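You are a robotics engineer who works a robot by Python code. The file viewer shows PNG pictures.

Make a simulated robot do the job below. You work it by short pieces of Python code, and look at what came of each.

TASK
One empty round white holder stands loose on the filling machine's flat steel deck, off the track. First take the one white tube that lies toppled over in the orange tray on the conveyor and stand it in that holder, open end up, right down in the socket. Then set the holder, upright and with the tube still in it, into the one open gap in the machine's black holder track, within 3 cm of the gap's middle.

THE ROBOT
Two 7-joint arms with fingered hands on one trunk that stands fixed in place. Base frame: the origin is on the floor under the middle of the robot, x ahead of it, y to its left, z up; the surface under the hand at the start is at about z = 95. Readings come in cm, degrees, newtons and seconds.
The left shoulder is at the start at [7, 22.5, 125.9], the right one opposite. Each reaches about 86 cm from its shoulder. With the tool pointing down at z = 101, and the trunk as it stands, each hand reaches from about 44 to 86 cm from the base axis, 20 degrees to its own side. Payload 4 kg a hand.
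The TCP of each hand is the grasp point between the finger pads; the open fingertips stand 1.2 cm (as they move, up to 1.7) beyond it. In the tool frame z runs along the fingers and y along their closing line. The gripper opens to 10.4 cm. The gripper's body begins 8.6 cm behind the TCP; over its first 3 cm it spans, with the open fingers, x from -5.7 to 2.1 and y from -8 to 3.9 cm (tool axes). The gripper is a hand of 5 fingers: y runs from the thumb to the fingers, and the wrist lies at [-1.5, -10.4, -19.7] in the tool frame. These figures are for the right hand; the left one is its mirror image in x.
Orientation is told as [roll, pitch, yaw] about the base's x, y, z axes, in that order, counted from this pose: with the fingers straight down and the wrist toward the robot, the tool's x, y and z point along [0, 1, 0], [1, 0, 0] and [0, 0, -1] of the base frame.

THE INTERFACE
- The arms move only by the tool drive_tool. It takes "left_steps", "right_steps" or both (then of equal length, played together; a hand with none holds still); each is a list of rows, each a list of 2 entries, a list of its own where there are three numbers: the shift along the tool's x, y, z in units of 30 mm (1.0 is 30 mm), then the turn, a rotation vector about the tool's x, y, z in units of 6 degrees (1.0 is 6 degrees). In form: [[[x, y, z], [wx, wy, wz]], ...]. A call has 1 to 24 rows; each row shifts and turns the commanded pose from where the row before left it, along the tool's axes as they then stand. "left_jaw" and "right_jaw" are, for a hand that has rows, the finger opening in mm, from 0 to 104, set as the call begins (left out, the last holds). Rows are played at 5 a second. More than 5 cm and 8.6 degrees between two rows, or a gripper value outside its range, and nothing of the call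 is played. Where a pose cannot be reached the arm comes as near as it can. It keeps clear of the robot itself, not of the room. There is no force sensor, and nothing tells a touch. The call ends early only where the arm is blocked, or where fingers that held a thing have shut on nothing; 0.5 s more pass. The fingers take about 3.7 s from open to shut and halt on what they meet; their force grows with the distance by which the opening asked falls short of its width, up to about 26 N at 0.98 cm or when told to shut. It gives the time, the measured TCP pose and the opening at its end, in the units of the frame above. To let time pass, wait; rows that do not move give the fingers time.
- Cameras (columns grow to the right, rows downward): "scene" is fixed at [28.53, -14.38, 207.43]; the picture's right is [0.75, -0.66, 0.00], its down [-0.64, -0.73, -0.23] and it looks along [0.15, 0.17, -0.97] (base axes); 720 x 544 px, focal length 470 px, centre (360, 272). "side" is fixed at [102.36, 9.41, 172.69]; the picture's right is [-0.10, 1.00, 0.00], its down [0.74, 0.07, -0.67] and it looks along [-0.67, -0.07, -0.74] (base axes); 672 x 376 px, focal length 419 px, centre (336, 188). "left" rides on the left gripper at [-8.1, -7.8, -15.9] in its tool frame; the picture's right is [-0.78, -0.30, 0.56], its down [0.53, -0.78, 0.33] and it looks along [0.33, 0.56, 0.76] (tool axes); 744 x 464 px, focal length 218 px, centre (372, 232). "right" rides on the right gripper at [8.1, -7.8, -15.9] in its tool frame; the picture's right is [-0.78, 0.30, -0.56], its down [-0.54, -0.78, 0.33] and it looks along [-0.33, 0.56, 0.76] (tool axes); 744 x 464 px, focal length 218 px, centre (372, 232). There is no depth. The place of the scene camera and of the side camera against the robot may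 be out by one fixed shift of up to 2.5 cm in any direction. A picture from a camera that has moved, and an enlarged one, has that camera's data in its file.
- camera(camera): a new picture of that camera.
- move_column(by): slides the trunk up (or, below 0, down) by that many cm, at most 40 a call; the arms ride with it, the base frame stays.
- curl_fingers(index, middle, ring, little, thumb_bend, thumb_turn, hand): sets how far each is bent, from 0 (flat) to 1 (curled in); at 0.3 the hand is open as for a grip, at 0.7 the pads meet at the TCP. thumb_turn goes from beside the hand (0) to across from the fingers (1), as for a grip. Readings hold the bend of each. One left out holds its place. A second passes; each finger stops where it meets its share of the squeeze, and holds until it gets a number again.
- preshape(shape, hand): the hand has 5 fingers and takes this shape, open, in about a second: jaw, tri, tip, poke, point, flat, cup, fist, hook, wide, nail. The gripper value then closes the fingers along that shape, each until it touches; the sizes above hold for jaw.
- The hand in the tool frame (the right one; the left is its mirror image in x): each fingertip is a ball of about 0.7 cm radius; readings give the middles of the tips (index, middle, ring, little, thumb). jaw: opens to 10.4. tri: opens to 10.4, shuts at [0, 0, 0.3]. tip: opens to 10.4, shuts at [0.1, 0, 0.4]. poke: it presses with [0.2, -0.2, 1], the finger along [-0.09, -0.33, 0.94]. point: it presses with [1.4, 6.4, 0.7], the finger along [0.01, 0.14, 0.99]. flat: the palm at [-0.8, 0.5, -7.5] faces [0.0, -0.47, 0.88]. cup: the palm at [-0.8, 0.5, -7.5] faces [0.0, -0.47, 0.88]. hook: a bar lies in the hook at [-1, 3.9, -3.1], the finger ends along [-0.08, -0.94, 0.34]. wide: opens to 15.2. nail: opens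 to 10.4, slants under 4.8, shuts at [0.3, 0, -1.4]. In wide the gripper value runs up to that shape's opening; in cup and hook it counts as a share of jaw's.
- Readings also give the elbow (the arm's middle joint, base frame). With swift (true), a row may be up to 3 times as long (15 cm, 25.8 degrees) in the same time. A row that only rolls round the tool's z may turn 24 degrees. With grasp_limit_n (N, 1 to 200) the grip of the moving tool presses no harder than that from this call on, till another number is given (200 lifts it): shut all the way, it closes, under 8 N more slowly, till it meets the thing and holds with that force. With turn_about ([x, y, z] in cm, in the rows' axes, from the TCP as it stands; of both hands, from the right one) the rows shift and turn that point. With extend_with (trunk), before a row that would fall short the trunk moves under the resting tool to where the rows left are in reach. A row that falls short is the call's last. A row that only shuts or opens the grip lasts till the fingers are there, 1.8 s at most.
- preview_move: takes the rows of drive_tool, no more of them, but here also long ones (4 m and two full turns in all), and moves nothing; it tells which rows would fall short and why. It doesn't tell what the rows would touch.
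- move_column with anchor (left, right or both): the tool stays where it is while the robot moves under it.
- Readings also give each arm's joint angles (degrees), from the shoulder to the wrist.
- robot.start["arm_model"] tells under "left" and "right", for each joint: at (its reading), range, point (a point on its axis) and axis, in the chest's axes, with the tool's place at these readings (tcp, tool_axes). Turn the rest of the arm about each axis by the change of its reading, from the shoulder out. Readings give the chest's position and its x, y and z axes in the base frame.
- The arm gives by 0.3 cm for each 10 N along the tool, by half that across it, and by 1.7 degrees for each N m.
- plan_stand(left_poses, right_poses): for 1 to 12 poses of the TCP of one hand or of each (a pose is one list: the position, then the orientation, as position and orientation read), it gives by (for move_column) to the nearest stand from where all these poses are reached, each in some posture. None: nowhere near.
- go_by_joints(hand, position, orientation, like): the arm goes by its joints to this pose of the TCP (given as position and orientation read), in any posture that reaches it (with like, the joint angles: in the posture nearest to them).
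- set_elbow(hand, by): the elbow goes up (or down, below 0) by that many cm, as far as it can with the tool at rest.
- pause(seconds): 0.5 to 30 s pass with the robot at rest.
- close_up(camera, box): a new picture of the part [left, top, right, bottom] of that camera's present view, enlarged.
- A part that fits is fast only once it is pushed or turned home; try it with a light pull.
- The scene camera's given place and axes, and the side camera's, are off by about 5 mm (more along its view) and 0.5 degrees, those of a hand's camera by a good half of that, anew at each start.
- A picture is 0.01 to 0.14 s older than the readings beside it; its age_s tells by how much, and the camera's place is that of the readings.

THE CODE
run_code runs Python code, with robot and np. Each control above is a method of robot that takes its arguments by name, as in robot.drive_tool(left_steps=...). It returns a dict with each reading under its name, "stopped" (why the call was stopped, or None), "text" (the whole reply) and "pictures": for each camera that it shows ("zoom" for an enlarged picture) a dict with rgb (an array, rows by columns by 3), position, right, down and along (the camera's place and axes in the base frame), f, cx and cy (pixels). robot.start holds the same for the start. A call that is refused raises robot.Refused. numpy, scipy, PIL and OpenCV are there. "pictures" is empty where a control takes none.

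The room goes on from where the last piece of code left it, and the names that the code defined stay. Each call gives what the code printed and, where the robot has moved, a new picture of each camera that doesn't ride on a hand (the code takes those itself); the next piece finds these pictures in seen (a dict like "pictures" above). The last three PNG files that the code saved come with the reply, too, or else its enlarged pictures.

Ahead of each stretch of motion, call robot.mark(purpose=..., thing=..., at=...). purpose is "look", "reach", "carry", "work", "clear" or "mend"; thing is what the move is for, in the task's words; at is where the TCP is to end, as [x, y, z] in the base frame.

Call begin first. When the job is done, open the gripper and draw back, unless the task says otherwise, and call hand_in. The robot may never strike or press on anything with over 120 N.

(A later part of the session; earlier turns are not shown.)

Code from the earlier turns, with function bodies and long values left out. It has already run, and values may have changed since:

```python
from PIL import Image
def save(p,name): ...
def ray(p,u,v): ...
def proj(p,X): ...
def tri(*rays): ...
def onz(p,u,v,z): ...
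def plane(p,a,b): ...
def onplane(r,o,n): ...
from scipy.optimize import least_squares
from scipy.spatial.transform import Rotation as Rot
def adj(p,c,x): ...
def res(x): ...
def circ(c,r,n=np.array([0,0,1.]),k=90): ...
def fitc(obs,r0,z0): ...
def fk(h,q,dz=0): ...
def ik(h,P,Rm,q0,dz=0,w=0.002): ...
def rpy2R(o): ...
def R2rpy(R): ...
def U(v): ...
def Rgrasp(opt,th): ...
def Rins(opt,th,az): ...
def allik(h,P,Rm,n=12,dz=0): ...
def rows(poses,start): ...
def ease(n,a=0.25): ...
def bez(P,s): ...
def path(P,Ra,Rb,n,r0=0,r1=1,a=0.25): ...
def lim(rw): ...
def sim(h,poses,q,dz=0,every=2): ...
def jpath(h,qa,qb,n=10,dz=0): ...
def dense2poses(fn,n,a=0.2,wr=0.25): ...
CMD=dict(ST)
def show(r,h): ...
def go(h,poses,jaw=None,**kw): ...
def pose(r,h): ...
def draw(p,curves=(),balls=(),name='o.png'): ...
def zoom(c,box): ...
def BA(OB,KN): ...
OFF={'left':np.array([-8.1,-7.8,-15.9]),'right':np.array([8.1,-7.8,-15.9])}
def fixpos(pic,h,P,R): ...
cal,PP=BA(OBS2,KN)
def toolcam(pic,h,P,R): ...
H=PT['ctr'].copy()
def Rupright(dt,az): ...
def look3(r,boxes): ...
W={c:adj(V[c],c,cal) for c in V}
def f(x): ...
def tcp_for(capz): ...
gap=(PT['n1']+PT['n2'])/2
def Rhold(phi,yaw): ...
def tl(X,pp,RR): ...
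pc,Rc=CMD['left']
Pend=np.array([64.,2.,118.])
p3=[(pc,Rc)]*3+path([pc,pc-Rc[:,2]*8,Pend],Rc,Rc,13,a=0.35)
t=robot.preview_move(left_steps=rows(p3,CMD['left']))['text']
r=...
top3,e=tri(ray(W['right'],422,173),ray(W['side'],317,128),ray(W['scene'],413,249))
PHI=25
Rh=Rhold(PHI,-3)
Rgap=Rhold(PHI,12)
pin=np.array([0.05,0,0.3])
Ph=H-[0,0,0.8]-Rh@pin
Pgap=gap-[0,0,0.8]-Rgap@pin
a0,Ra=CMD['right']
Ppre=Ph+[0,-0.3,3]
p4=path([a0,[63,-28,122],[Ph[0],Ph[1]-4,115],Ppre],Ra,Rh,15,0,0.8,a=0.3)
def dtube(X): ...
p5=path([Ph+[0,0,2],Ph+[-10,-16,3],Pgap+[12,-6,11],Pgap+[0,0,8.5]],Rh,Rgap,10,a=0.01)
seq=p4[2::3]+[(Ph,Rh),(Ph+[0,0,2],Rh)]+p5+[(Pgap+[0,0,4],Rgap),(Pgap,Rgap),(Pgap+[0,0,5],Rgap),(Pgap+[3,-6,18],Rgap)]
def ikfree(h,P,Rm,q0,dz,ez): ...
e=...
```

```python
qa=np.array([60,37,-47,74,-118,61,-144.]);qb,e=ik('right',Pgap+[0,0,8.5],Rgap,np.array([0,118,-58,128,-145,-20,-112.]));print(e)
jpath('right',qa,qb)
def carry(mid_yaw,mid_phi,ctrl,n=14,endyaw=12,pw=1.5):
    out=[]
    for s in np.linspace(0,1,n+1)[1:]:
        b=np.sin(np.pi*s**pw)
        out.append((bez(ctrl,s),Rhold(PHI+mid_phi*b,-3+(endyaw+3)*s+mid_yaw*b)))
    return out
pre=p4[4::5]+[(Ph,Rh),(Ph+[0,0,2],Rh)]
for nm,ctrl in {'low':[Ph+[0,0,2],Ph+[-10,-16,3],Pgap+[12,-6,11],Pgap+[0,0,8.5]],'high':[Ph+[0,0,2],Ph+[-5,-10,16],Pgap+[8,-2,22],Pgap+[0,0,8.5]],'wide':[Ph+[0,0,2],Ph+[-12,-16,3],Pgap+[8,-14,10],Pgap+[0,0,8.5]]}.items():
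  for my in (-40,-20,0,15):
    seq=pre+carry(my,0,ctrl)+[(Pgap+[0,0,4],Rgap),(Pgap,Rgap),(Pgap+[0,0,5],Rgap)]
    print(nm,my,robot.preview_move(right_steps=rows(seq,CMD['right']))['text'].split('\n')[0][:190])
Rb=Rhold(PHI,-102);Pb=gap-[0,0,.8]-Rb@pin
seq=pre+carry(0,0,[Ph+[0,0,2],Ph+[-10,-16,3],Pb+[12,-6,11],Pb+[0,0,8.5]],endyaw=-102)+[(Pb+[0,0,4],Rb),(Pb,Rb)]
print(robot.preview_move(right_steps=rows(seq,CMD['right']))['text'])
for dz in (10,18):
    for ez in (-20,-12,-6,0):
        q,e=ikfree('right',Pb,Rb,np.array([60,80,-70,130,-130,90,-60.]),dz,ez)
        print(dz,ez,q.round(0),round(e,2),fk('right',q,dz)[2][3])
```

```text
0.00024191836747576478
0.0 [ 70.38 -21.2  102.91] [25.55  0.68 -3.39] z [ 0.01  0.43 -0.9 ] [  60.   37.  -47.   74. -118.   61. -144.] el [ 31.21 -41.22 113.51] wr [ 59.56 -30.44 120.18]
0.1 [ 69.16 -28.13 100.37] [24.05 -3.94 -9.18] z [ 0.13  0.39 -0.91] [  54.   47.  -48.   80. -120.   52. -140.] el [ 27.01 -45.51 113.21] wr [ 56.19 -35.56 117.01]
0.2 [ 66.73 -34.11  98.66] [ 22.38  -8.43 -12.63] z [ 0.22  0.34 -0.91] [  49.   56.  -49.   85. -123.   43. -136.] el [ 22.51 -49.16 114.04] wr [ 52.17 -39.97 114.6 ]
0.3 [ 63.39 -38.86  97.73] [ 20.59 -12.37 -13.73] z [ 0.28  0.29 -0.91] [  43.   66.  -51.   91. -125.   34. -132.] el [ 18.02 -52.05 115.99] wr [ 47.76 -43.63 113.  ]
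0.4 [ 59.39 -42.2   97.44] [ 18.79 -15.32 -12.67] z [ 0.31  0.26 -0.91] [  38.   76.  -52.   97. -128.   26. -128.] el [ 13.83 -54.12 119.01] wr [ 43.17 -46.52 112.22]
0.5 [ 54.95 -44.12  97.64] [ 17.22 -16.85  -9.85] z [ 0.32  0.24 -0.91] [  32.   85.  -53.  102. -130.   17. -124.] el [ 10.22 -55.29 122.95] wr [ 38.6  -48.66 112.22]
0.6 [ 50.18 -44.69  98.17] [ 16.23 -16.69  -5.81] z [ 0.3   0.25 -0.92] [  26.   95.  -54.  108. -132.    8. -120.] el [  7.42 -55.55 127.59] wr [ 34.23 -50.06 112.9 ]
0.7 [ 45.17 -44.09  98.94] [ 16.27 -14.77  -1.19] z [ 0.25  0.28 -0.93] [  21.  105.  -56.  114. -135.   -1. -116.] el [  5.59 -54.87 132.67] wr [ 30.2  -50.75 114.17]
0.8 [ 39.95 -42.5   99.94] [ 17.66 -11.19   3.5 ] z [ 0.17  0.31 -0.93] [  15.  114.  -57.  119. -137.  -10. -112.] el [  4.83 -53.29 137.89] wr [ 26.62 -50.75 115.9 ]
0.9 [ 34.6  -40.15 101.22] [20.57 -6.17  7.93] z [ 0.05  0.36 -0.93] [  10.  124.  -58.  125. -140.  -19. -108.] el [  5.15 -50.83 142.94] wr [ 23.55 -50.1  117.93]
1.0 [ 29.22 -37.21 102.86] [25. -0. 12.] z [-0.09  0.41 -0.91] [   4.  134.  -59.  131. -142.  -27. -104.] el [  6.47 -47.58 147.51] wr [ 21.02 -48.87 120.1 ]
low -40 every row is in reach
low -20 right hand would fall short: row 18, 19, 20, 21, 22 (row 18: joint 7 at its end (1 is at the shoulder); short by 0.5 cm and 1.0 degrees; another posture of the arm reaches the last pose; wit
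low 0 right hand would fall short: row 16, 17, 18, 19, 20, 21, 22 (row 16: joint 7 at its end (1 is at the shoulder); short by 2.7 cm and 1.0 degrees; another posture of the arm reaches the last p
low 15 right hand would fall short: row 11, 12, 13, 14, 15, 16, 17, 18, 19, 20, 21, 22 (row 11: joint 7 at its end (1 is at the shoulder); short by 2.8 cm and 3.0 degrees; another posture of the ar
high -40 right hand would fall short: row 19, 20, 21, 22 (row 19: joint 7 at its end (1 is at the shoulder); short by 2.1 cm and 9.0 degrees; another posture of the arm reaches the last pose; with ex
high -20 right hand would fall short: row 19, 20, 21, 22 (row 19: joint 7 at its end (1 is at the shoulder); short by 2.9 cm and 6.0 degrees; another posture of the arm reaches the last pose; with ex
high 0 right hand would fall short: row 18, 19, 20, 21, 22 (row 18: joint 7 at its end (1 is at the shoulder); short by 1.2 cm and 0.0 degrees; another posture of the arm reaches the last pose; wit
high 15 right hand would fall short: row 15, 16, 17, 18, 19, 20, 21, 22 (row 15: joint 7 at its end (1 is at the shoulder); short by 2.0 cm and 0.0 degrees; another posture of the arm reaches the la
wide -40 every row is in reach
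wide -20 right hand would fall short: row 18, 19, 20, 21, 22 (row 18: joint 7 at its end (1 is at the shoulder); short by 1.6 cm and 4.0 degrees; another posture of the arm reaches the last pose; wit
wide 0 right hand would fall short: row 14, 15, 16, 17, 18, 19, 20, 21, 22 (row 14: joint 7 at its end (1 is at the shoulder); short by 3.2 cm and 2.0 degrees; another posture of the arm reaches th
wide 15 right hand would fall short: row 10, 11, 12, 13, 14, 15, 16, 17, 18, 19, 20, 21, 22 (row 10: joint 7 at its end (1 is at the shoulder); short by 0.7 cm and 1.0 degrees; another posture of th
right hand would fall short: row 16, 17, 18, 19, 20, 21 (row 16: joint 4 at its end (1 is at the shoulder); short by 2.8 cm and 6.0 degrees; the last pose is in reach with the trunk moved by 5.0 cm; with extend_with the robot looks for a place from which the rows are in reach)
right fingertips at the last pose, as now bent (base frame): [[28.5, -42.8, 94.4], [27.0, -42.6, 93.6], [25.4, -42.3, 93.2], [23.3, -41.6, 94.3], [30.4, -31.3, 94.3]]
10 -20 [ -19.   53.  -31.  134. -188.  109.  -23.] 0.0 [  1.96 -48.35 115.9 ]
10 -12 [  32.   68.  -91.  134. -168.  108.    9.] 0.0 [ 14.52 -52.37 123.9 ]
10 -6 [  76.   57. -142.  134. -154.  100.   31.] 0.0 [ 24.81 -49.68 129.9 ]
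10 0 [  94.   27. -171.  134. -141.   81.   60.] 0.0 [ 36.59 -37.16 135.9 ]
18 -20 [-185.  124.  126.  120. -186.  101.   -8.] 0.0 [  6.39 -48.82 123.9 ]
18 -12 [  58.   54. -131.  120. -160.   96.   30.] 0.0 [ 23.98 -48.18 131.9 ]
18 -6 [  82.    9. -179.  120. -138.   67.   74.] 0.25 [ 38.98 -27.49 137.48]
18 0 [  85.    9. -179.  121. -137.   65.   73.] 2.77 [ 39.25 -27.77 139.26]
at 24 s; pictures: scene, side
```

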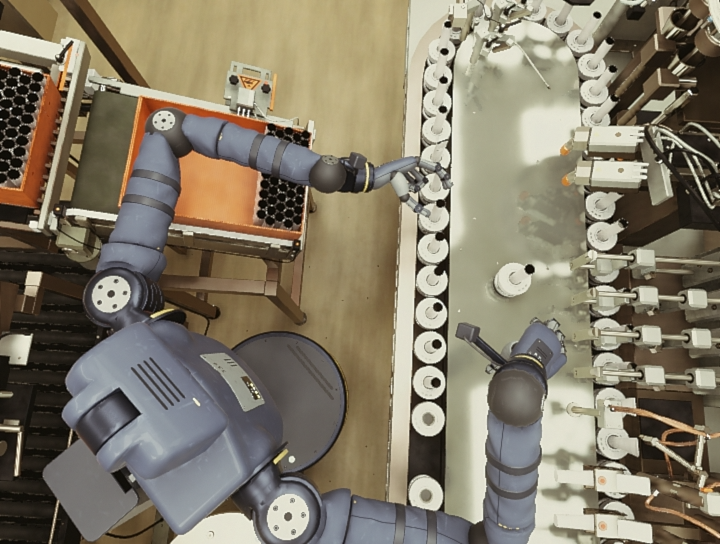

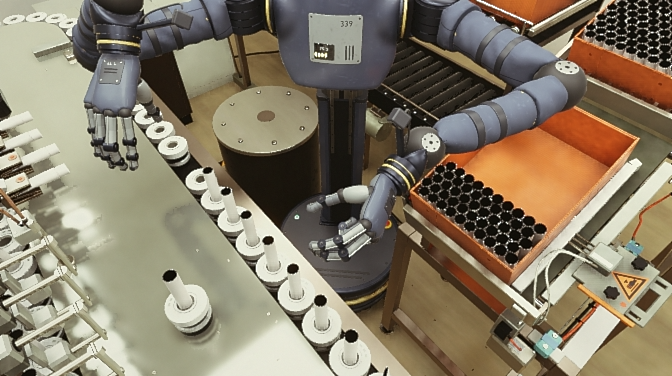

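```python
def plan(yaw0,s0_,phi=PHI,n=17,hz=8.3,a=0.2):
    Rh=Rhold(phi,yaw0);Rgap=Rhold(phi,12);Ph=H-[0,0,0.8]-Rh@pin;Pgap=gap-[0,0,0.8]-Rgap@pin
    c_=path([Ph+[0,0,2],Ph+[-11,-11,3],Pgap+[11,-3,9.5],Pgap+[0,0,hz]],Rh,Rgap,n,s0_,1,a=a)
    return [((a0+Ph)/2+[3,0,3],Rhold(phi*.6,yaw0*.6)),(Ph,Rh),(Ph+[0,0,2],Rh)],c_,[(Pgap+[0,0,5],Rgap),(Pgap+[0,0,2.5],Rgap),(Pgap,Rgap),(Pgap+[0,0,5],Rgap)]
for phi in (25,28):
  for yaw0 in (-30,-40,-50):
    for s0_ in (0.4,0.55,0.7):
        a_,b_,c_=plan(yaw0,s0_,phi)
        print(phi,yaw0,s0_,robot.preview_move(right_steps=rows(a_+b_+c_,CMD['right']))['text'].split('\n')[0][:170])
```

```text
25 -30 0.4 every row is in reach
25 -30 0.55 every row is in reach
25 -30 0.7 every row is in reach
25 -40 0.4 every row is in reach
25 -40 0.55 every row is in reach
25 -40 0.7 every row is in reach
25 -50 0.4 every row is in reach
25 -50 0.55 every row is in reach
25 -50 0.7 every row is in reach
28 -30 0.4 right hand would fall short: row 18, 19, 20, 21, 22, 23, 24 (row 18: joint 7 at its end (1 is at the shoulder); short by 2.0 cm and 4.0 degrees; another posture of the ar
28 -30 0.55 every row is in reach
28 -30 0.7 every row is in reach
28 -40 0.4 every row is in reach
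28 -40 0.55 every row is in reach
28 -40 0.7 every row is in reach
28 -50 0.4 every row is in reach
28 -50 0.55 every row is in reach
28 -50 0.7 every row is in reach
at 24 s; pictures: scene, side
```

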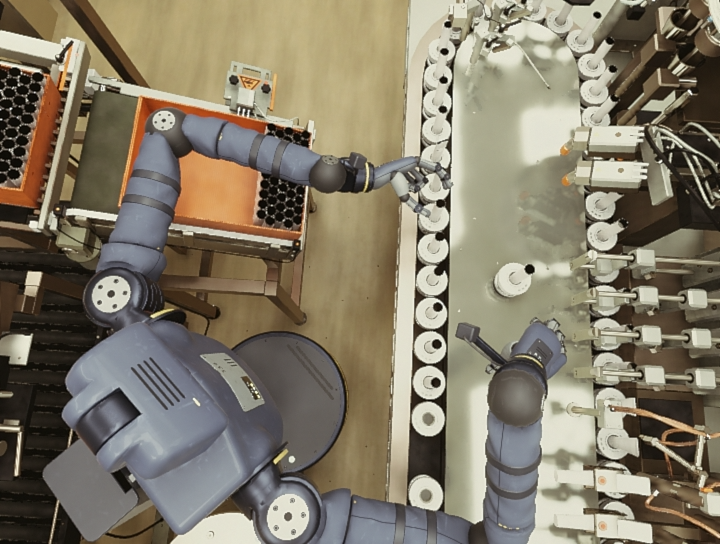

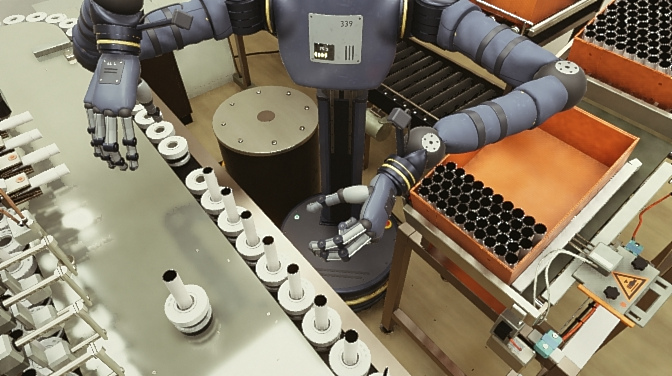

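```python
Rh=Rhold(PHI,-38);Ph=H-[0,0,0.8]-Rh@pin;Ppre=Ph+[0,0,3]
p4=path([a0,[62,-26.5,121],Ph+[-1.5,-2,13],Ppre],Ra,Rh,15,0,0.8,a=0.3)
levs=np.array([[82.3,-27.6],[77,-33.3],[71.4,-39]])
for pp,RR in p4:
    pts=[pp+RR@np.array(t) for t in ([.3,5.8,.3],[0,-5.9,.2],[1.3,4.5,-8],[2.1,0,-9],[-1,2,-3],[-1,-.7,-5],[-5.8,3,-7],[0,6.5,-4])]
    print(pp,round(min(dtube(x) for x in pts),1),round(min(np.linalg.norm(levs-x[:2],axis=1).min() for x in pts),1),'cam',pp+RR@OFF['right'])
t=robot.preview_move(right_steps=rows(p4,CMD['right']))['text'];print(t,lim(rows(p4,CMD['right'])))
def lookR(r,boxes,curves):
    p,R=pose(r,'right');out={};tips=[p+R@t for t in r['right_fingertips']]
    for c,b in boxes.items():
        y=zoom(c,b)
        if c in('left','right'): fixpos(y,c,*pose(r,c))
        out[c]=y;draw(adj(y,c,cal),curves,[(tips[i],.7) for i in (0,4)],c+'.png')
    return out
if t.startswith('every'):
    robot.mark(purpose='reach',thing='loose white holder with the tube',at=[float(x) for x in Ph])
    robot.preshape(shape='tip',hand='right')
    r=go('right',p4,jaw=104);rB=r
    VB=lookR(r,{'right':[250,170,480,380],'side':[105,240,245,345],'scene':[465,230,575,325]},[circ(H-[0,0,.15],3.65,k=50),circ(top3,1.17,k=30)])
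```

```text
[ 53.28 -28.19 123.75] 17.1 15.8 cam [ 45.54 -20.12 139.7 ]
[ 54.28 -27.98 123.4 ] 16.3 15.1 cam [ 46.68 -19.99 139.45]
[ 55.78 -27.64 122.79] 15.0 14.0 cam [ 48.37 -19.78 139.  ]
[ 57.71 -27.14 121.86] 13.3 12.9 cam [ 50.57 -19.49 138.28]
[ 59.85 -26.51 120.6 ] 11.4 11.6 cam [ 52.99 -19.12 137.27]
[ 61.83 -25.85 119.17] 9.5 10.5 cam [ 55.22 -18.76 136.06]
[ 63.65 -25.16 117.56] 7.8 9.2 cam [ 57.27 -18.4  134.67]
[ 65.29 -24.46 115.78] 6.2 8.2 cam [ 59.11 -18.05 133.1 ]
[ 66.74 -23.77 113.83] 5.0 7.5 cam [ 60.74 -17.73 131.34]
[ 67.98 -23.08 111.71] 4.4 7.0 cam [ 62.12 -17.44 129.41]
[ 69.01 -22.42 109.44] 3.4 6.8 cam [ 63.25 -17.13 127.27]
[ 69.71 -21.89 107.36] 2.7 6.9 cam [ 63.94 -16.6  125.19]
[ 70.11 -21.51 105.75] 2.2 7.0 cam [ 64.35 -16.22 123.58]
[ 70.32 -21.28 104.66] 2.0 7.2 cam [ 64.56 -15.99 122.5 ]
[ 70.4  -21.18 104.15] 1.9 7.2 cam [ 64.64 -15.89 121.99]
every row is in reach
right fingertips at the last pose, as now bent (base frame): [[75.4, -24.2, 104.2], [74.6, -25.4, 103.4], [73.5, -26.8, 103.0], [72.0, -28.4, 104.1], [65.8, -17.5, 104.0]] (np.float64(2.5826502868704213), np.float64(5.0501137236119344))
t 28.1 stopped None
  position [70.57, -21.15, 104.16]
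  orientation [24.8, -0.4, -37.9]
  grip_width 10.37
  bend [0.3, 0.93, 0.95, 0.96, 0.3, 0.97]
  fingertips [[0.06, 5.77, 0.12], [-0.91, -0.3, -4.67], [-2.55, -0.69, -5.56], [-3.55, -0.85, -6.2], [0.03, -5.97, 0.23]]
  joint angles [62.3, 35.7, -54.9, 86.4, -147.0, 76.0, -93.6]
  elbow [32.15, -40.28, 113.84]
  chest [0.05, 0.03, 125.9]
  aimed [ 70.4  -21.18 104.15] [ 25.   0. -38.]
at 28 s; pictures: scene, side, right.png, side.png, scene.png
```

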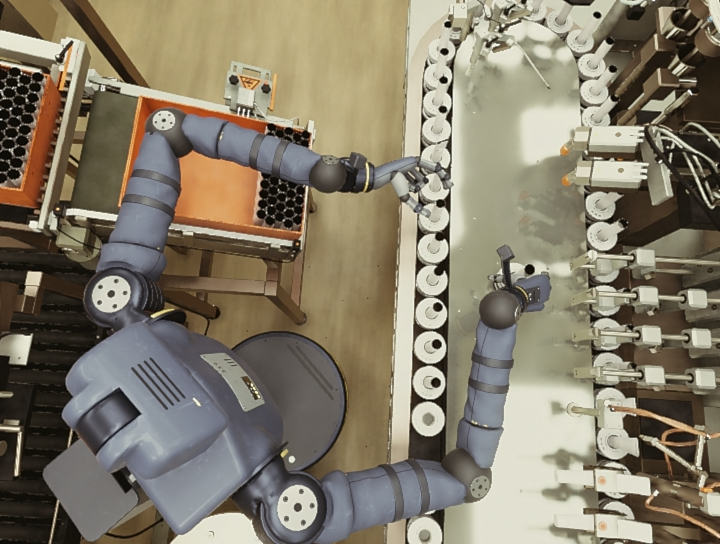

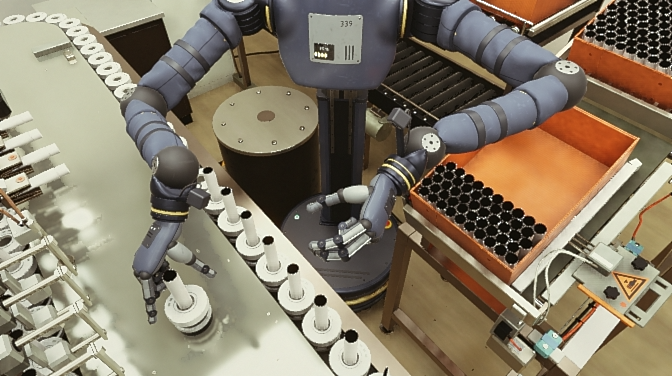

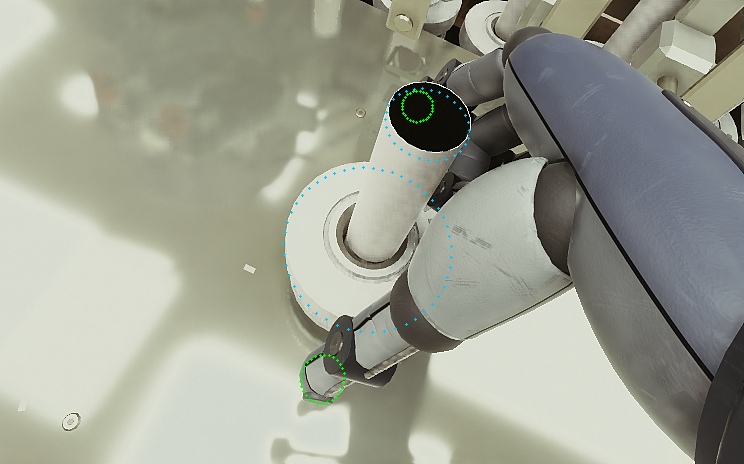

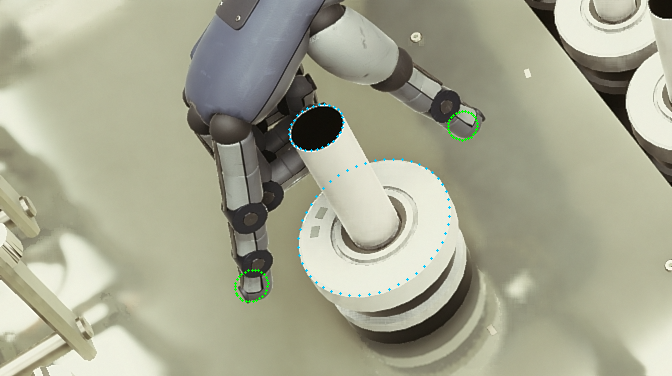

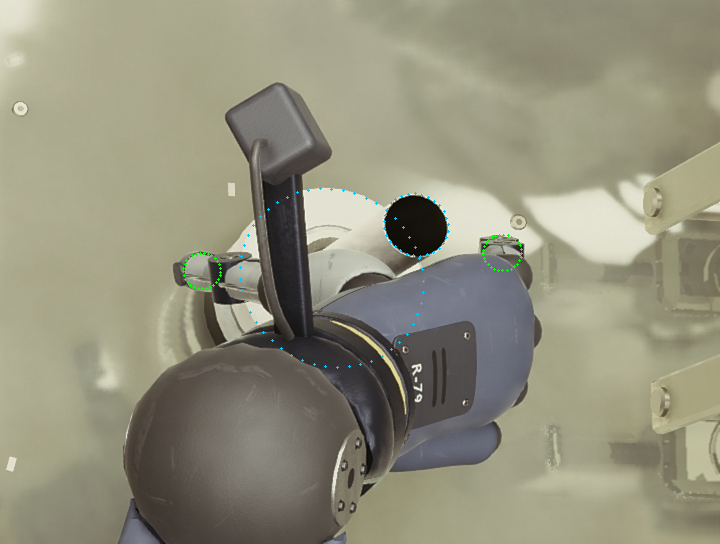

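```python
pin=np.array([0.05,-0.05,0.28]);Ph=H-[0,0,0.8]-Rh@pin
r=go('right',path([CMD['right'][0],Ph],Rh,Rh,4,a=0.4),jaw=88)
r=go('right',[CMD['right']],jaw=0,grasp_limit_n=16)
print(r['text'][:0])
VC=lookR(r,{'right':[250,150,480,360],'side':[105,250,245,355],'left':[300,130,480,270]},[circ(H-[0,0,.15],3.65,k=50),circ(top3,1.17,k=30)])
```

```text
t 29.3 stopped None
  position [70.44, -21.2, 101.2]
  orientation [24.8, -0.4, -37.9]
  grip_width 8.8
  bend [0.42, 0.96, 0.97, 0.98, 0.36, 0.99]
  fingertips [[0.14, 4.11, 0.61], [-0.78, -0.39, -5.15], [-2.54, -0.67, -5.83], [-3.59, -0.81, -6.54], [0.09, -4.45, 0.51]]
  joint angles [59.9, 35.6, -56.0, 85.3, -148.9, 72.7, -92.3]
  elbow [31.41, -40.57, 112.96]
  chest [0.04, 0.01, 125.91]
  aimed [ 70.45 -21.2  101.14] [ 25.   0. -38.]
t 30.9 stopped None
  position [70.44, -21.23, 101.06]
  orientation [24.8, -0.4, -37.9]
  grip_width 6.67
  bend [0.44, 0.96, 0.98, 0.99, 0.44, 1.0]
  fingertips [[0.02, 4.04, 0.39], [-0.75, -0.3, -5.25], [-2.49, -0.74, -6.05], [-3.59, -0.81, -6.54], [-0.03, -4.13, 0.26]]
  joint angles [59.8, 35.6, -56.1, 85.3, -148.9, 72.7, -92.3]
  elbow [31.41, -40.57, 112.96]
  chest [0.06, 0.04, 125.9]
  aimed [ 70.45 -21.2  101.14] [ 25.   0. -38.]
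at 31 s; pictures: scene, side, right.png, side.png, left.png
```

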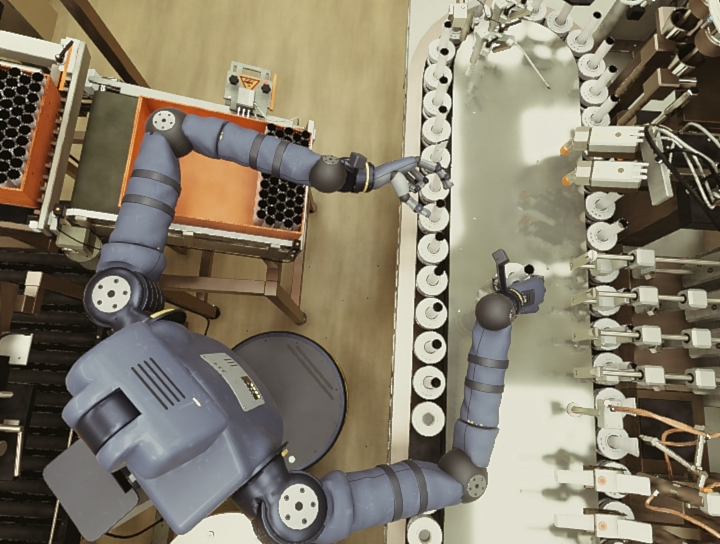

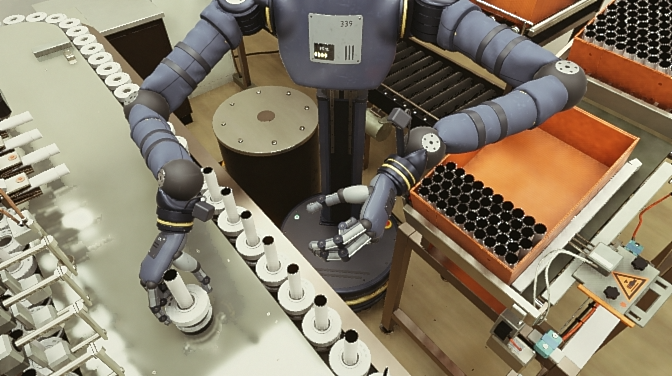

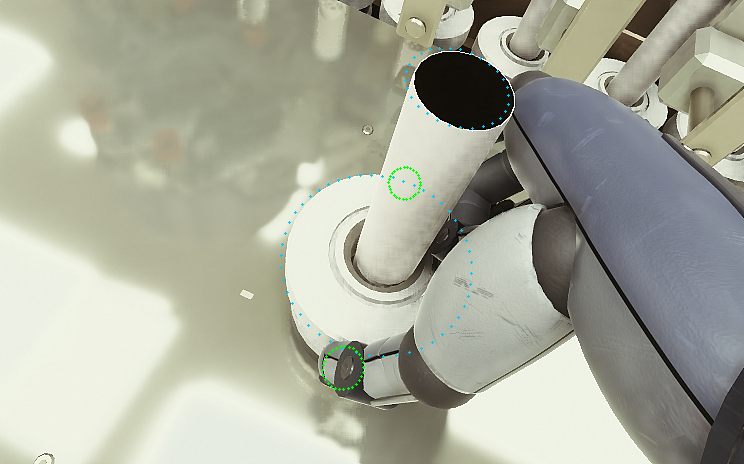

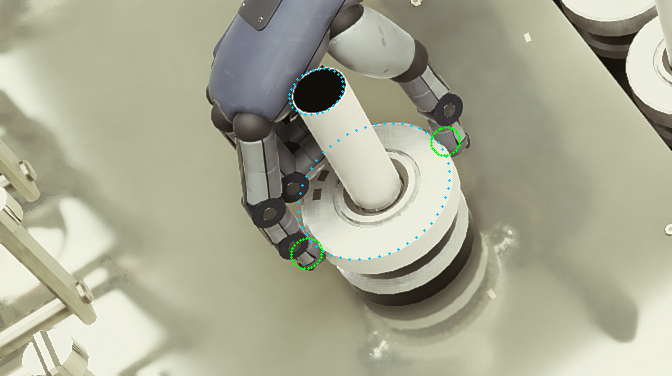

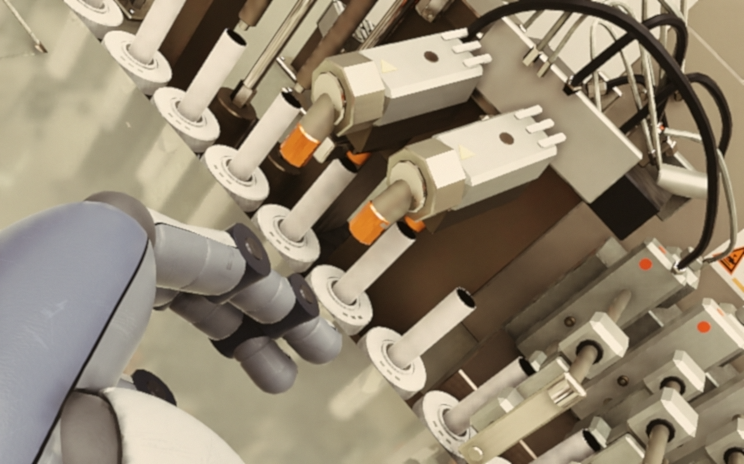

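```python
Rgap=Rhold(PHI,12);Pgap=gap-[0,0,0.8]-Rgap@pin
robot.mark(purpose='carry',thing='white holder with the tube, to the gap in the track',at=[float(x) for x in Pgap])
r=go('right',path([Ph,Ph+[0,0,2]],Rh,Rh,4,a=0.4));rD=r
sh=np.array([-0.05,0.12,2])
lp=robot.camera(camera='left')['pictures']['left'];u=proj(lp,H+[0,0,3]);print(u,proj(lp,gap))
VD=lookR(r,{'right':[250,150,480,360],'side':[105,240,245,345],'left':[int(u[0]-80),int(u[1]-70),int(u[0]+90),int(u[1]+60)]},[circ(H+sh-[0,0,.15],3.65,k=50),circ(top3+sh,1.17,k=30)])
```

```text
t 32.3 stopped stopped in row 4 (right hand): the held thing left the tool; the commanded pose is now the measured one
  position [70.49, -21.28, 103.16]
  orientation [24.8, -0.4, -37.9]
  grip_width 2.9
  bend [0.71, 1.0, 1.0, 1.0, 0.62, 1.0]
  fingertips [[0.18, 0.83, -0.09], [-0.81, -0.17, -5.9], [-2.54, -0.34, -6.58], [-3.72, -0.46, -7.1], [0.1, -1.05, -0.12]]
  joint angles [61.8, 35.8, -55.6, 85.8, -147.4, 74.6, -93.1]
  elbow [31.82, -40.6, 113.83]
  chest [0.04, 0.04, 125.91]
  aimed [ 70.45 -21.2  103.14] [ 25.   0. -38.]
[425.98 304.29] [539.27 660.37]
at 32 s; pictures: scene, side, right.png, side.png, left.png
```

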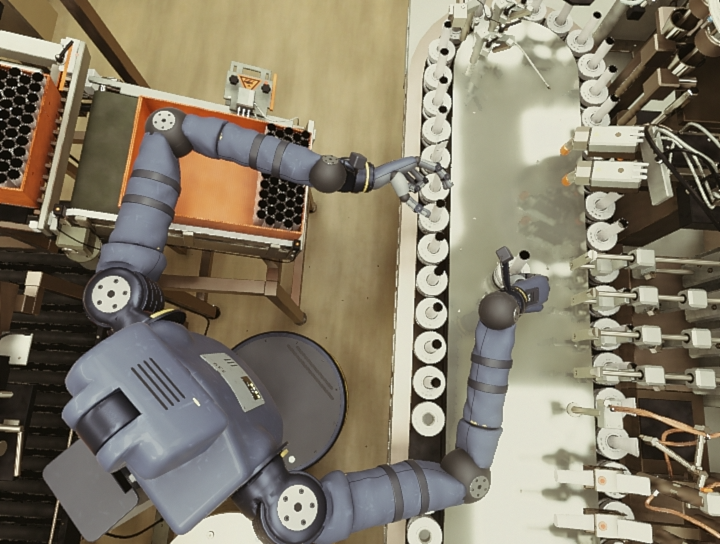

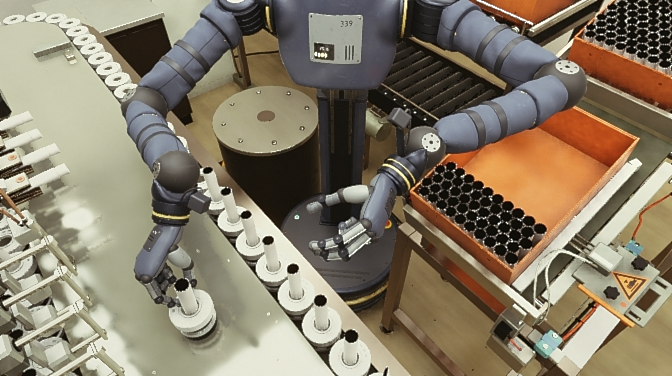

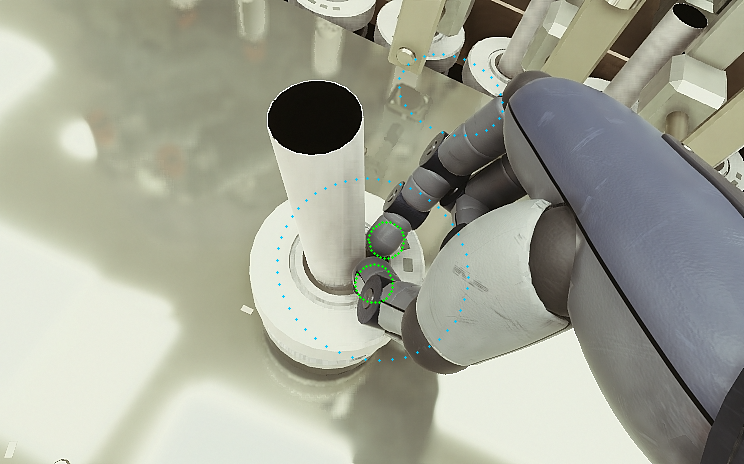

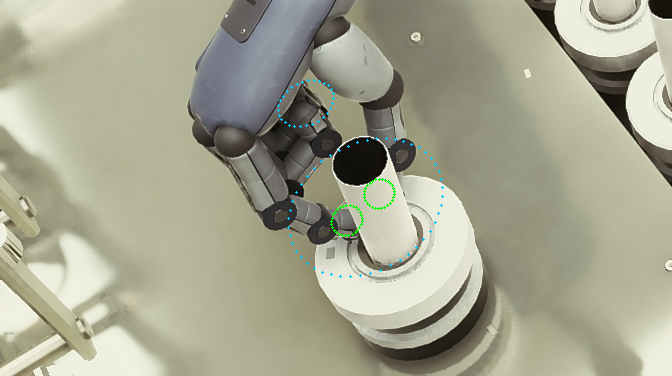

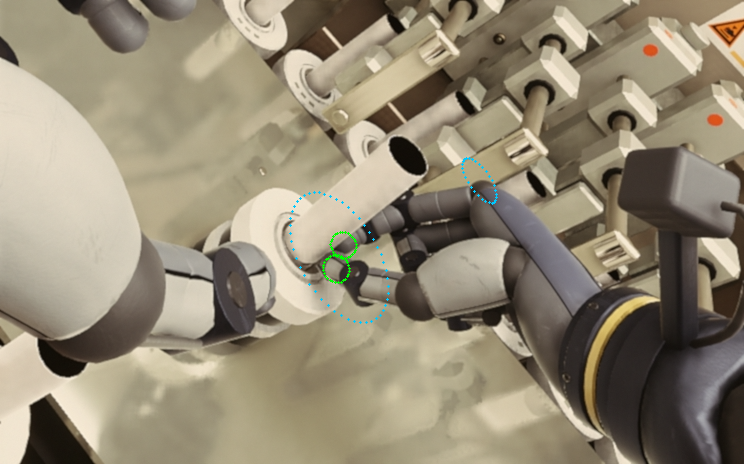

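```python
print(r['text'])
def crop(pic,box,name,k=3):
    im=Image.fromarray(np.asarray(pic['rgb']).astype(np.uint8)).crop(box);im.resize((im.width*k,im.height*k),Image.BICUBIC).save(name)
crop(VC['side'],(230,70,500,320),'a.png')
crop(VC['right'],(260,160,520,420),'b.png')
y=zoom('side',[140,265,230,345]);save(y,'c.png')
```

```text
time: 32.3
left_position: [63.88, 1.91, 118.18]
left_orientation: [-72.3, 2.0, 12.9]
left_grip_width: 6.02
left_shape: tri
left_bend: [0.47, 0.47, 0.95, 0.96, 0.47, 1.0]
left_fingertips: [[-0.91, 3.69, 0.36], [0.74, 3.75, 0.31], [2.53, -0.67, -5.52], [3.63, -0.82, -6.2], [0.02, -3.84, 0.31]]
left_joint angles: [87.6, 44.0, -92.0, 103.3, 30.1, -23.3, 141.5]
left_elbow: [32.08, 44.04, 124.96]
right_position: [70.49, -21.28, 103.16]
right_orientation: [24.8, -0.4, -37.9]
right_grip_width: 2.9
right_shape: tip
right_bend: [0.71, 1.0, 1.0, 1.0, 0.62, 1.0]
right_fingertips: [[0.18, 0.83, -0.09], [-0.81, -0.17, -5.9], [-2.54, -0.34, -6.58], [-3.72, -0.46, -7.1], [0.1, -1.05, -0.12]]
right_joint angles: [61.8, 35.8, -55.6, 85.8, -147.4, 74.6, -93.1]
right_elbow: [31.82, -40.6, 113.83]
right joints allow a turn about the tool's z of: [90.0, -60.0]
trunk travel left (down, up): [-75.4, 18.6]
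chest position: [0.04, 0.04, 125.91]
chest axes: [[1.0, 0.0, 0.0], [0.0, 1.0, -0.0001], [0.0, 0.0001, 1.0]]
stopped in row 4 (right hand): the held thing left the tool; the commanded pose is now the measured one
at 32 s; pictures: a.png, b.png, c.png
```

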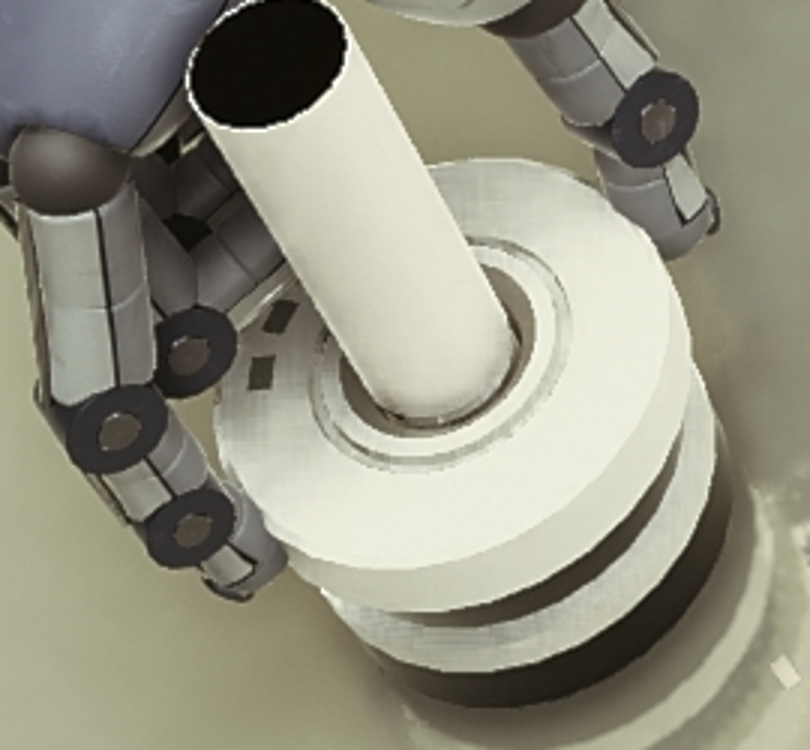

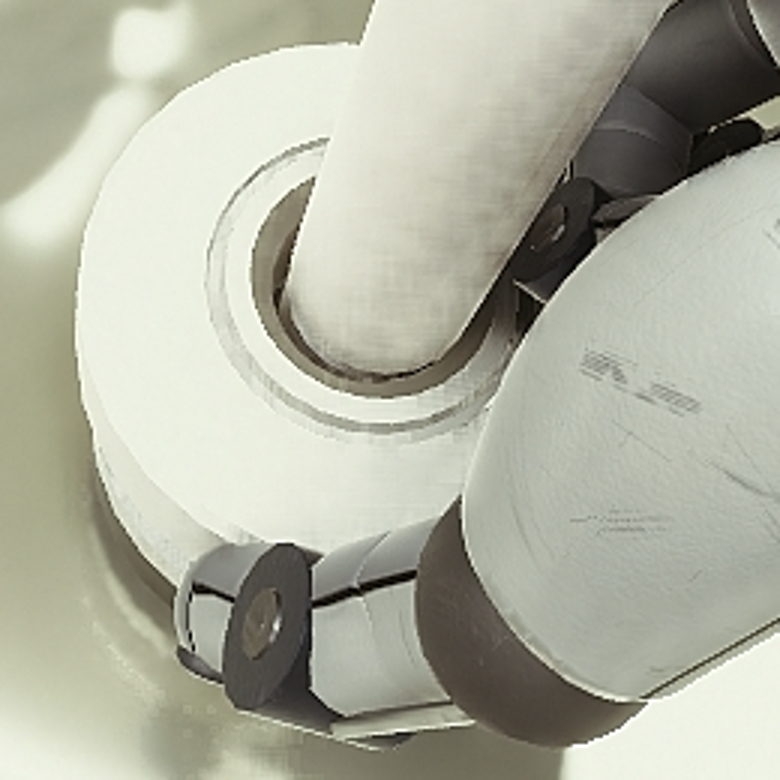

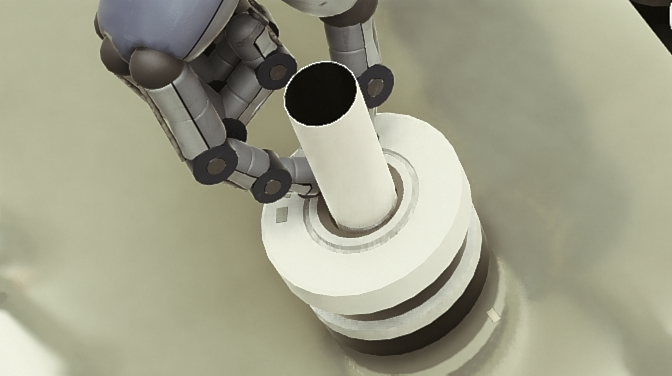

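```python
pD,RD=pose(r,'right');CMD['right']=(pD,RD)
pC,RC=Ph,Rh
Cs=adj(VC['side'],'side',cal);Cr=adj(fixpos(VC['right'],'right',Ph,Rh),'right',cal)
X,e=tri(ray(Cs,293,187),ray(Cr,443,236));print('mid joint',X,e,Rh.T@(X-Ph),X-H)
e1=fixpos(zoom('left',[385,280,485,345]),'left',*pose(r,'left'));e2=fixpos(zoom('right',[295,180,440,330]),'right',pD,RD);e3=zoom('scene',[480,235,560,310])
save(e1,'a.png');save(e2,'b.png');save(e3,'c.png');e4=y
```

```text
mid joint [ 70.85 -24.58 101.5 ] [0.52, 0.52] [-2.03  2.4  -1.35] [ 0.34 -3.53 -0.2 ]
at 32 s; pictures: a.png, b.png, c.png
```

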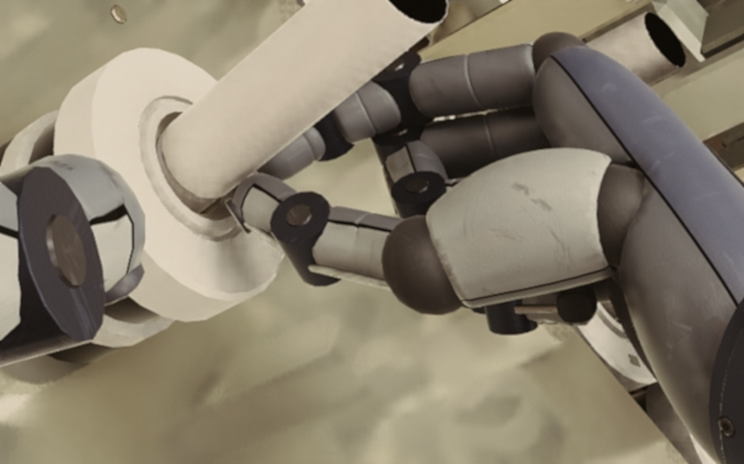

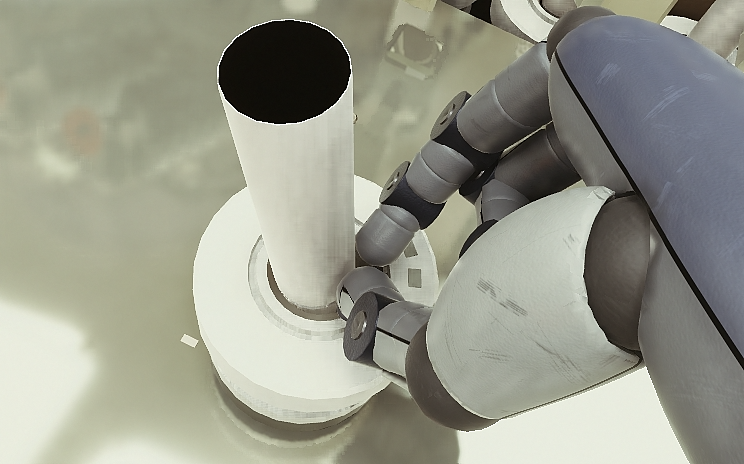

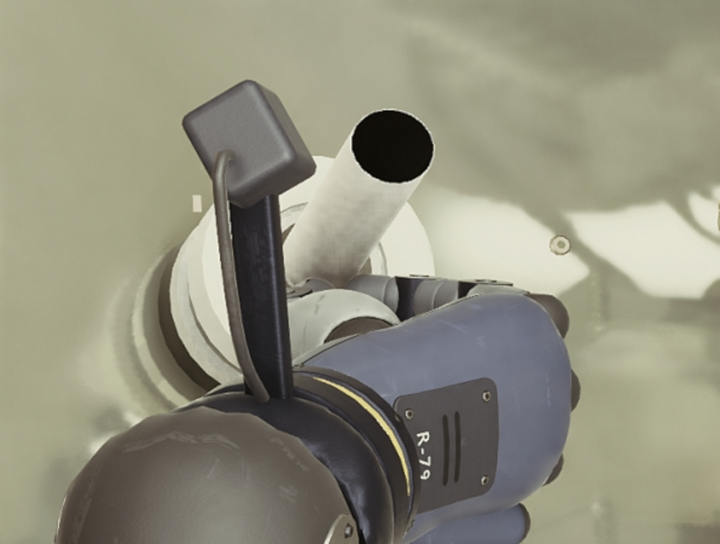

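```python
E1,E2,E3,E4=adj(e1,'left',cal),adj(e2,'right',cal),adj(e3,'scene',cal),adj(e4,'side',cal)
X=onplane(ray(Cs,293,187),Ph+Rh@[-0.15,0,0],Rh[:,0]);print('mid PIP at grasp',Rh.T@(X-Ph),X-H)
X=onplane(ray(Cr,443,236),Ph+Rh@[-0.15,0,0],Rh[:,0]);print('mid DIP at grasp',Rh.T@(X-Ph),X-H)
print('mid PIP',tl(tri(ray(E4,232,133),ray(E2,476,185)),pD,RD),'DIP',tl(tri(ray(E4,276,71),ray(E1,418,190)),pD,RD))
print('idx PIP',tl(tri(ray(E4,215,165),ray(E2,450,114)),pD,RD),'DIP',tl(tri(ray(E4,271,186),ray(E2,394,181)),pD,RD))
tp,e=tri(ray(E3,392,146),ray(E4,321,93),ray(E2,285,70));print('top',tp,e,tp-H)
def fitholder(obs,x0):
    def f(x):
        n=U([x[3],x[4],1]);return [np.min(np.linalg.norm(proj(p_,circ(x[:3]+n*dz,rad,n,k=1500))-uv,axis=1)) for p_,uv,rad,dz in obs]
    s=least_squares(f,x0,diff_step=None,x_scale=[1,1,1,.2,.2],method='trf',jac='3-point');return s.x,s.fun
ob=[(E4,uv,3.63,-.15) for uv in [(395,113),(262,222),(335,295),(459,170)]]+[(E4,uv,3.4,-6.3) for uv in [(390,355),(489,262)]]+[(E1,uv,3.63,-.15) for uv in [(140,48),(92,130),(283,250)]]+[(E2,uv,3.63,-.15) for uv in [(193,275),(225,205),(300,372)]]+[(E3,uv,3.63,-.15) for uv in [(435,268),(325,155),(415,210)]]
x,fv=fitholder(ob,np.r_[H+[1,1,0],0.01,0.01]);print(x,x[:3]-H,fv,'tube lean',np.degrees((tp-x[:3])[:2]/9.3))
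ob=[(Cs,uv,3.63,-.15) for uv in [(400,123),(301,205),(365,260),(459,175)]]+[(Cs,uv,3.4,-6.3) for uv in [(400,305),(474,228)]]+[(Cr,uv,3.63,-.15) for uv in [(285,265),(375,174),(310,205),(330,335)]]
x2,fv=fitholder(ob,np.r_[H,0.01,0.01]);print('at grasp',x2,Rh.T@(x2[:3]-Ph),x2[:3]-H,fv)
for nm,uv,xx in (('idx tip',(309,254),0.02),('thumb tip',(452,141),-0.03),('idx DIP',(294,246),.8),('thumb IP',(449,109),.8)):
    X=onplane(ray(Cs,*uv),Ph+Rh@[xx,0,0],Rh[:,0]);print(nm,Rh.T@(X-Ph),X-x2[:3],np.linalg.norm((X-x2[:3])[:2]))
```

```text
mid PIP at grasp [-0.15  2.81 -2.99] [ 1.29 -2.99  2.08]
mid DIP at grasp [-0.15  0.41 -3.45] [-0.72 -1.67  2.49]
mid PIP (array([-0.25,  2.02, -3.07]), [0.06, 0.06]) DIP (array([-0.01, -0.34, -4.17]), [0.03, 0.03])
idx PIP (array([ 1.32,  3.18, -3.38]), [0.08, 0.08]) DIP (array([ 1.05,  2.08, -1.06]), [0.04, 0.04])
top [ 71.87 -18.46 111.04] [0.2, 0.15, 0.06] [1.36 2.59 9.33]
[ 71.71 -19.96 101.8    0.11  -0.02] [1.2  1.08 0.1 ] [ 4.62  3.44 11.67  6.79  5.28  0.88  1.23  4.46  1.76  4.23  3.25 15.98  2.54  1.52  0.14] tube lean [0.98 9.28]
at grasp [ 70.56 -21.12 101.74   0.02  -0.02] [ 0.38  0.03 -0.49] [ 0.05 -0.07  0.04] [ 0.9   3.18  0.3  11.88  0.19  1.27  3.46  4.99  4.18  5.9 ]
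idx tip [0.02 3.98 0.5 ] [ 3.17 -2.36 -1.05] 3.95217668041298
thumb tip [-0.03 -4.37  0.51] [-3.44  2.75 -1.07] 4.404504554023286
idx DIP [ 0.8   4.32 -0.9 ] [ 3.5  -2.48  0.55] 4.291882328493709
thumb IP [ 0.8  -4.95 -1.68] [-4.    2.97  1.25] 4.981814806933382
at 32 s; pictures: none, as the robot has not moved
```

```python
def fitholder(obs,x0,wt=1.0):
    def f(x):
        n=U([x[3],x[4],1]);o=[]
        for p_,uv,rad,dz in obs:
            c_=x[:3]+n*dz;o.append(np.linalg.norm(onplane(ray(p_,*uv),c_,n)-c_)-rad)
        return o+[wt*x[3],wt*x[4]]
    s=least_squares(f,x0,loss='soft_l1',f_scale=.05);return s.x,s.fun
ob=[(E4,uv,3.63,-.15) for uv in [(395,113),(262,222),(335,295)]]+[(E4,uv,3.4,-6.3) for uv in [(390,355),(489,262)]]+[(E4,uv,3.72,-1.7) for uv in [(360,314),(471,200)]]+[(E1,uv,3.63,-.15) for uv in [(140,48),(92,130),(283,250)]]+[(E2,uv,3.63,-.15) for uv in [(193,275),(225,205),(300,372)]]+[(E3,uv,3.63,-.15) for uv in [(435,268),(325,155),(415,210)]]+[(E3,uv,3.4,-6.3) for uv in [(158,300),(190,378)]]
x,fv=fitholder(ob,np.r_[H+[1,1,0],0.01,0.01]);print(x,x[:3]-H,fv,'tube lean',np.degrees((tp-x[:3])[:2]/9.3))
H2=x[:3].copy();n_=U([x[3],x[4],1])
for nm,p_ in (('a',E1),('b',E4),('c',E3)):
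    draw(p_,[circ(H2-.15*n_,3.63,n_,50),circ(H2,1.56,n_,30),circ(H2-6.3*n_,3.4,n_,50)],[],nm+'.png')
```

```text
[ 71.44 -19.85 101.87   0.01   0.  ] [0.93 1.19 0.17] [ 0.05 -0.03 -0.02 -0.02  0.02 -0.04 -0.03 -0.01  0.08 -0.06 -0.16 -0.09 -0.79  0.02  0.07  0.05 -0.01 -0.01  0.01  0.  ] tube lean [2.65 8.59]
at 32 s; pictures: a.png, b.png, c.png
```

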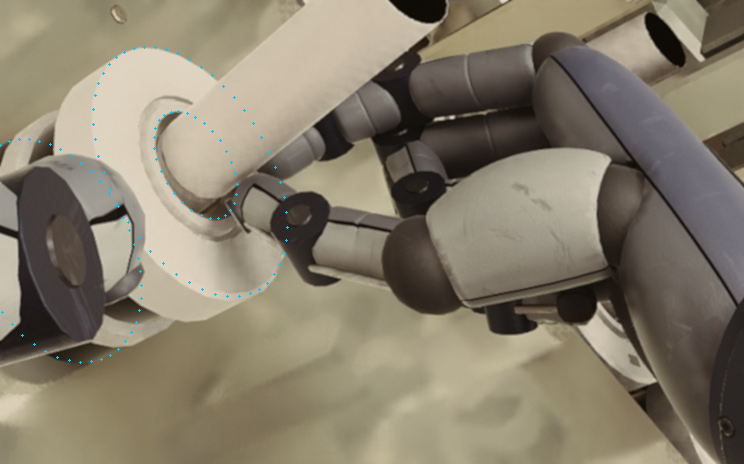

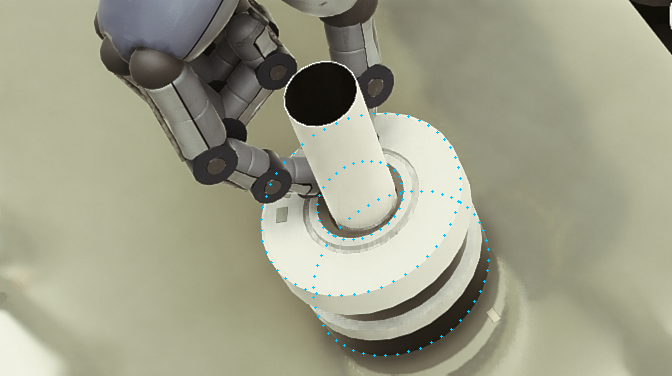

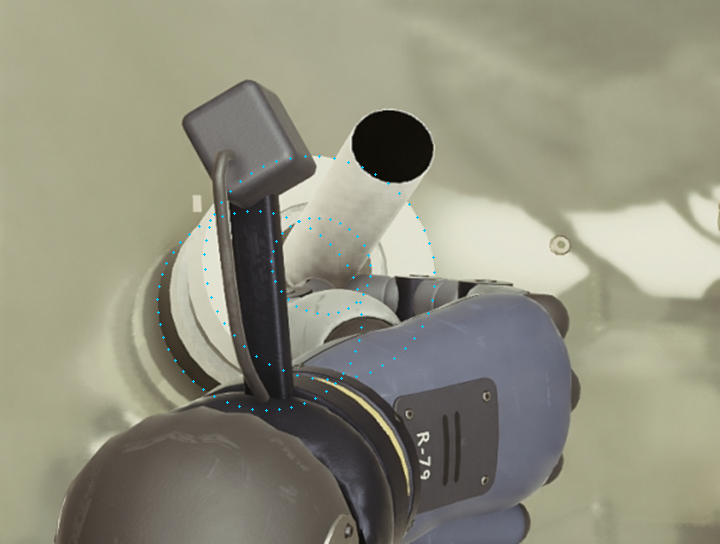

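```python
ob=[(Cs,uv,3.63,-.15) for uv in [(400,123),(301,205),(365,260)]]+[(Cs,uv,3.72,-1.7) for uv in [(375,274),(461,195)]]+[(Cs,uv,3.4,-6.3) for uv in [(400,305),(474,228)]]+[(Cr,uv,3.63,-.15) for uv in [(285,265),(375,174),(310,197),(330,335)]]
x2,fv=fitholder(ob,np.r_[H,0.01,0.01]);print('at grasp',x2,Rh.T@(x2[:3]-Ph),x2[:3]-H,fv)
t2,e=tri(ray(Cs,318,89),ray(Cr,464,90));print('top',t2,e,t2-top3,t2-x2[:3],Rh.T@(t2-Ph))
Bs=adj(VB['side'],'side',cal);Br=adj(fixpos(VB['right'],'right',Ppre,Rh),'right',cal)
ob=[(Bs,uv,3.63,-.15) for uv in [(396,160),(299,242),(362,296)]]+[(Bs,uv,3.72,-1.7) for uv in [(372,311),(458,232)]]+[(Bs,uv,3.4,-6.3) for uv in [(397,343),(471,265)]]+[(Br,uv,3.63,-.15) for uv in [(285,248),(362,162),(310,186)]]
x3,fv=fitholder(ob,np.r_[H,0.01,0.01]);print('before',x3,x3[:3]-H,fv)
t3_,e=tri(ray(Bs,317,128),ray(Br,429,117));print('top before',t3_,e,t3_-x3[:3])
# silhouette of the hand on the tube side, from the scene camera
xh=U(Rh[:,0]*[1,1,0]);yh=Rh[:,1]
for uv in [(330,338),(370,330),(400,322),(440,307),(480,297),(520,293)]:
    for zz in (110,113):
        X=onz(E3,*uv,zz)-pD;print(uv,zz,round(X@xh,2),round(X@yh,2),end=' | ')
    print()
a_=np.asarray(VB['side']['rgb'])[36+60:36+320,230:520];b_=np.asarray(VC['side']['rgb'])[60:320,230:520]
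Image.fromarray(np.hstack([a_,b_]).astype(np.uint8)).resize((1160,520)).save('a.png')
```

```text
at grasp [ 70.64 -21.15 101.9    0.03  -0.05] [ 0.47  0.12 -0.63] [ 0.13 -0.11  0.2 ] [ 0.04 -0.23  0.03 -0.01  0.31  0.01 -0.   -0.09  0.09 -0.05 -0.05  0.03 -0.05]
top [ 70.37 -21.19 111.09] [0.11, 0.11] [-0.1  -0.03  0.15] [-0.27 -0.04  9.19] [ 4.17 -0.07 -9.04]
before [ 70.53 -21.11 101.66  -0.    -0.  ] [ 0.03 -0.06 -0.05] [ 0.02 -0.05  0.02  0.    0.05  0.   -0.   -0.13  0.29 -0.03 -0.   -0.  ]
top before [ 70.5  -21.25 111.02] [0.14, 0.14] [-0.03 -0.15  9.37]
(330, 338) 110 -2.19 -3.03 | (330, 338) 113 -2.77 -4.09 | 
(370, 330) 110 -2.02 -1.84 | (370, 330) 113 -2.61 -2.93 | 
(400, 322) 110 -1.83 -0.94 | (400, 322) 113 -2.43 -2.06 | 
(440, 307) 110 -1.46 0.28 | (440, 307) 113 -2.06 -0.88 | 
(480, 297) 110 -1.23 1.48 | (480, 297) 113 -1.84 0.29 | 
(520, 293) 110 -1.18 2.66 | (520, 293) 113 -1.79 1.43 |
at 32 s; pictures: a.png
```

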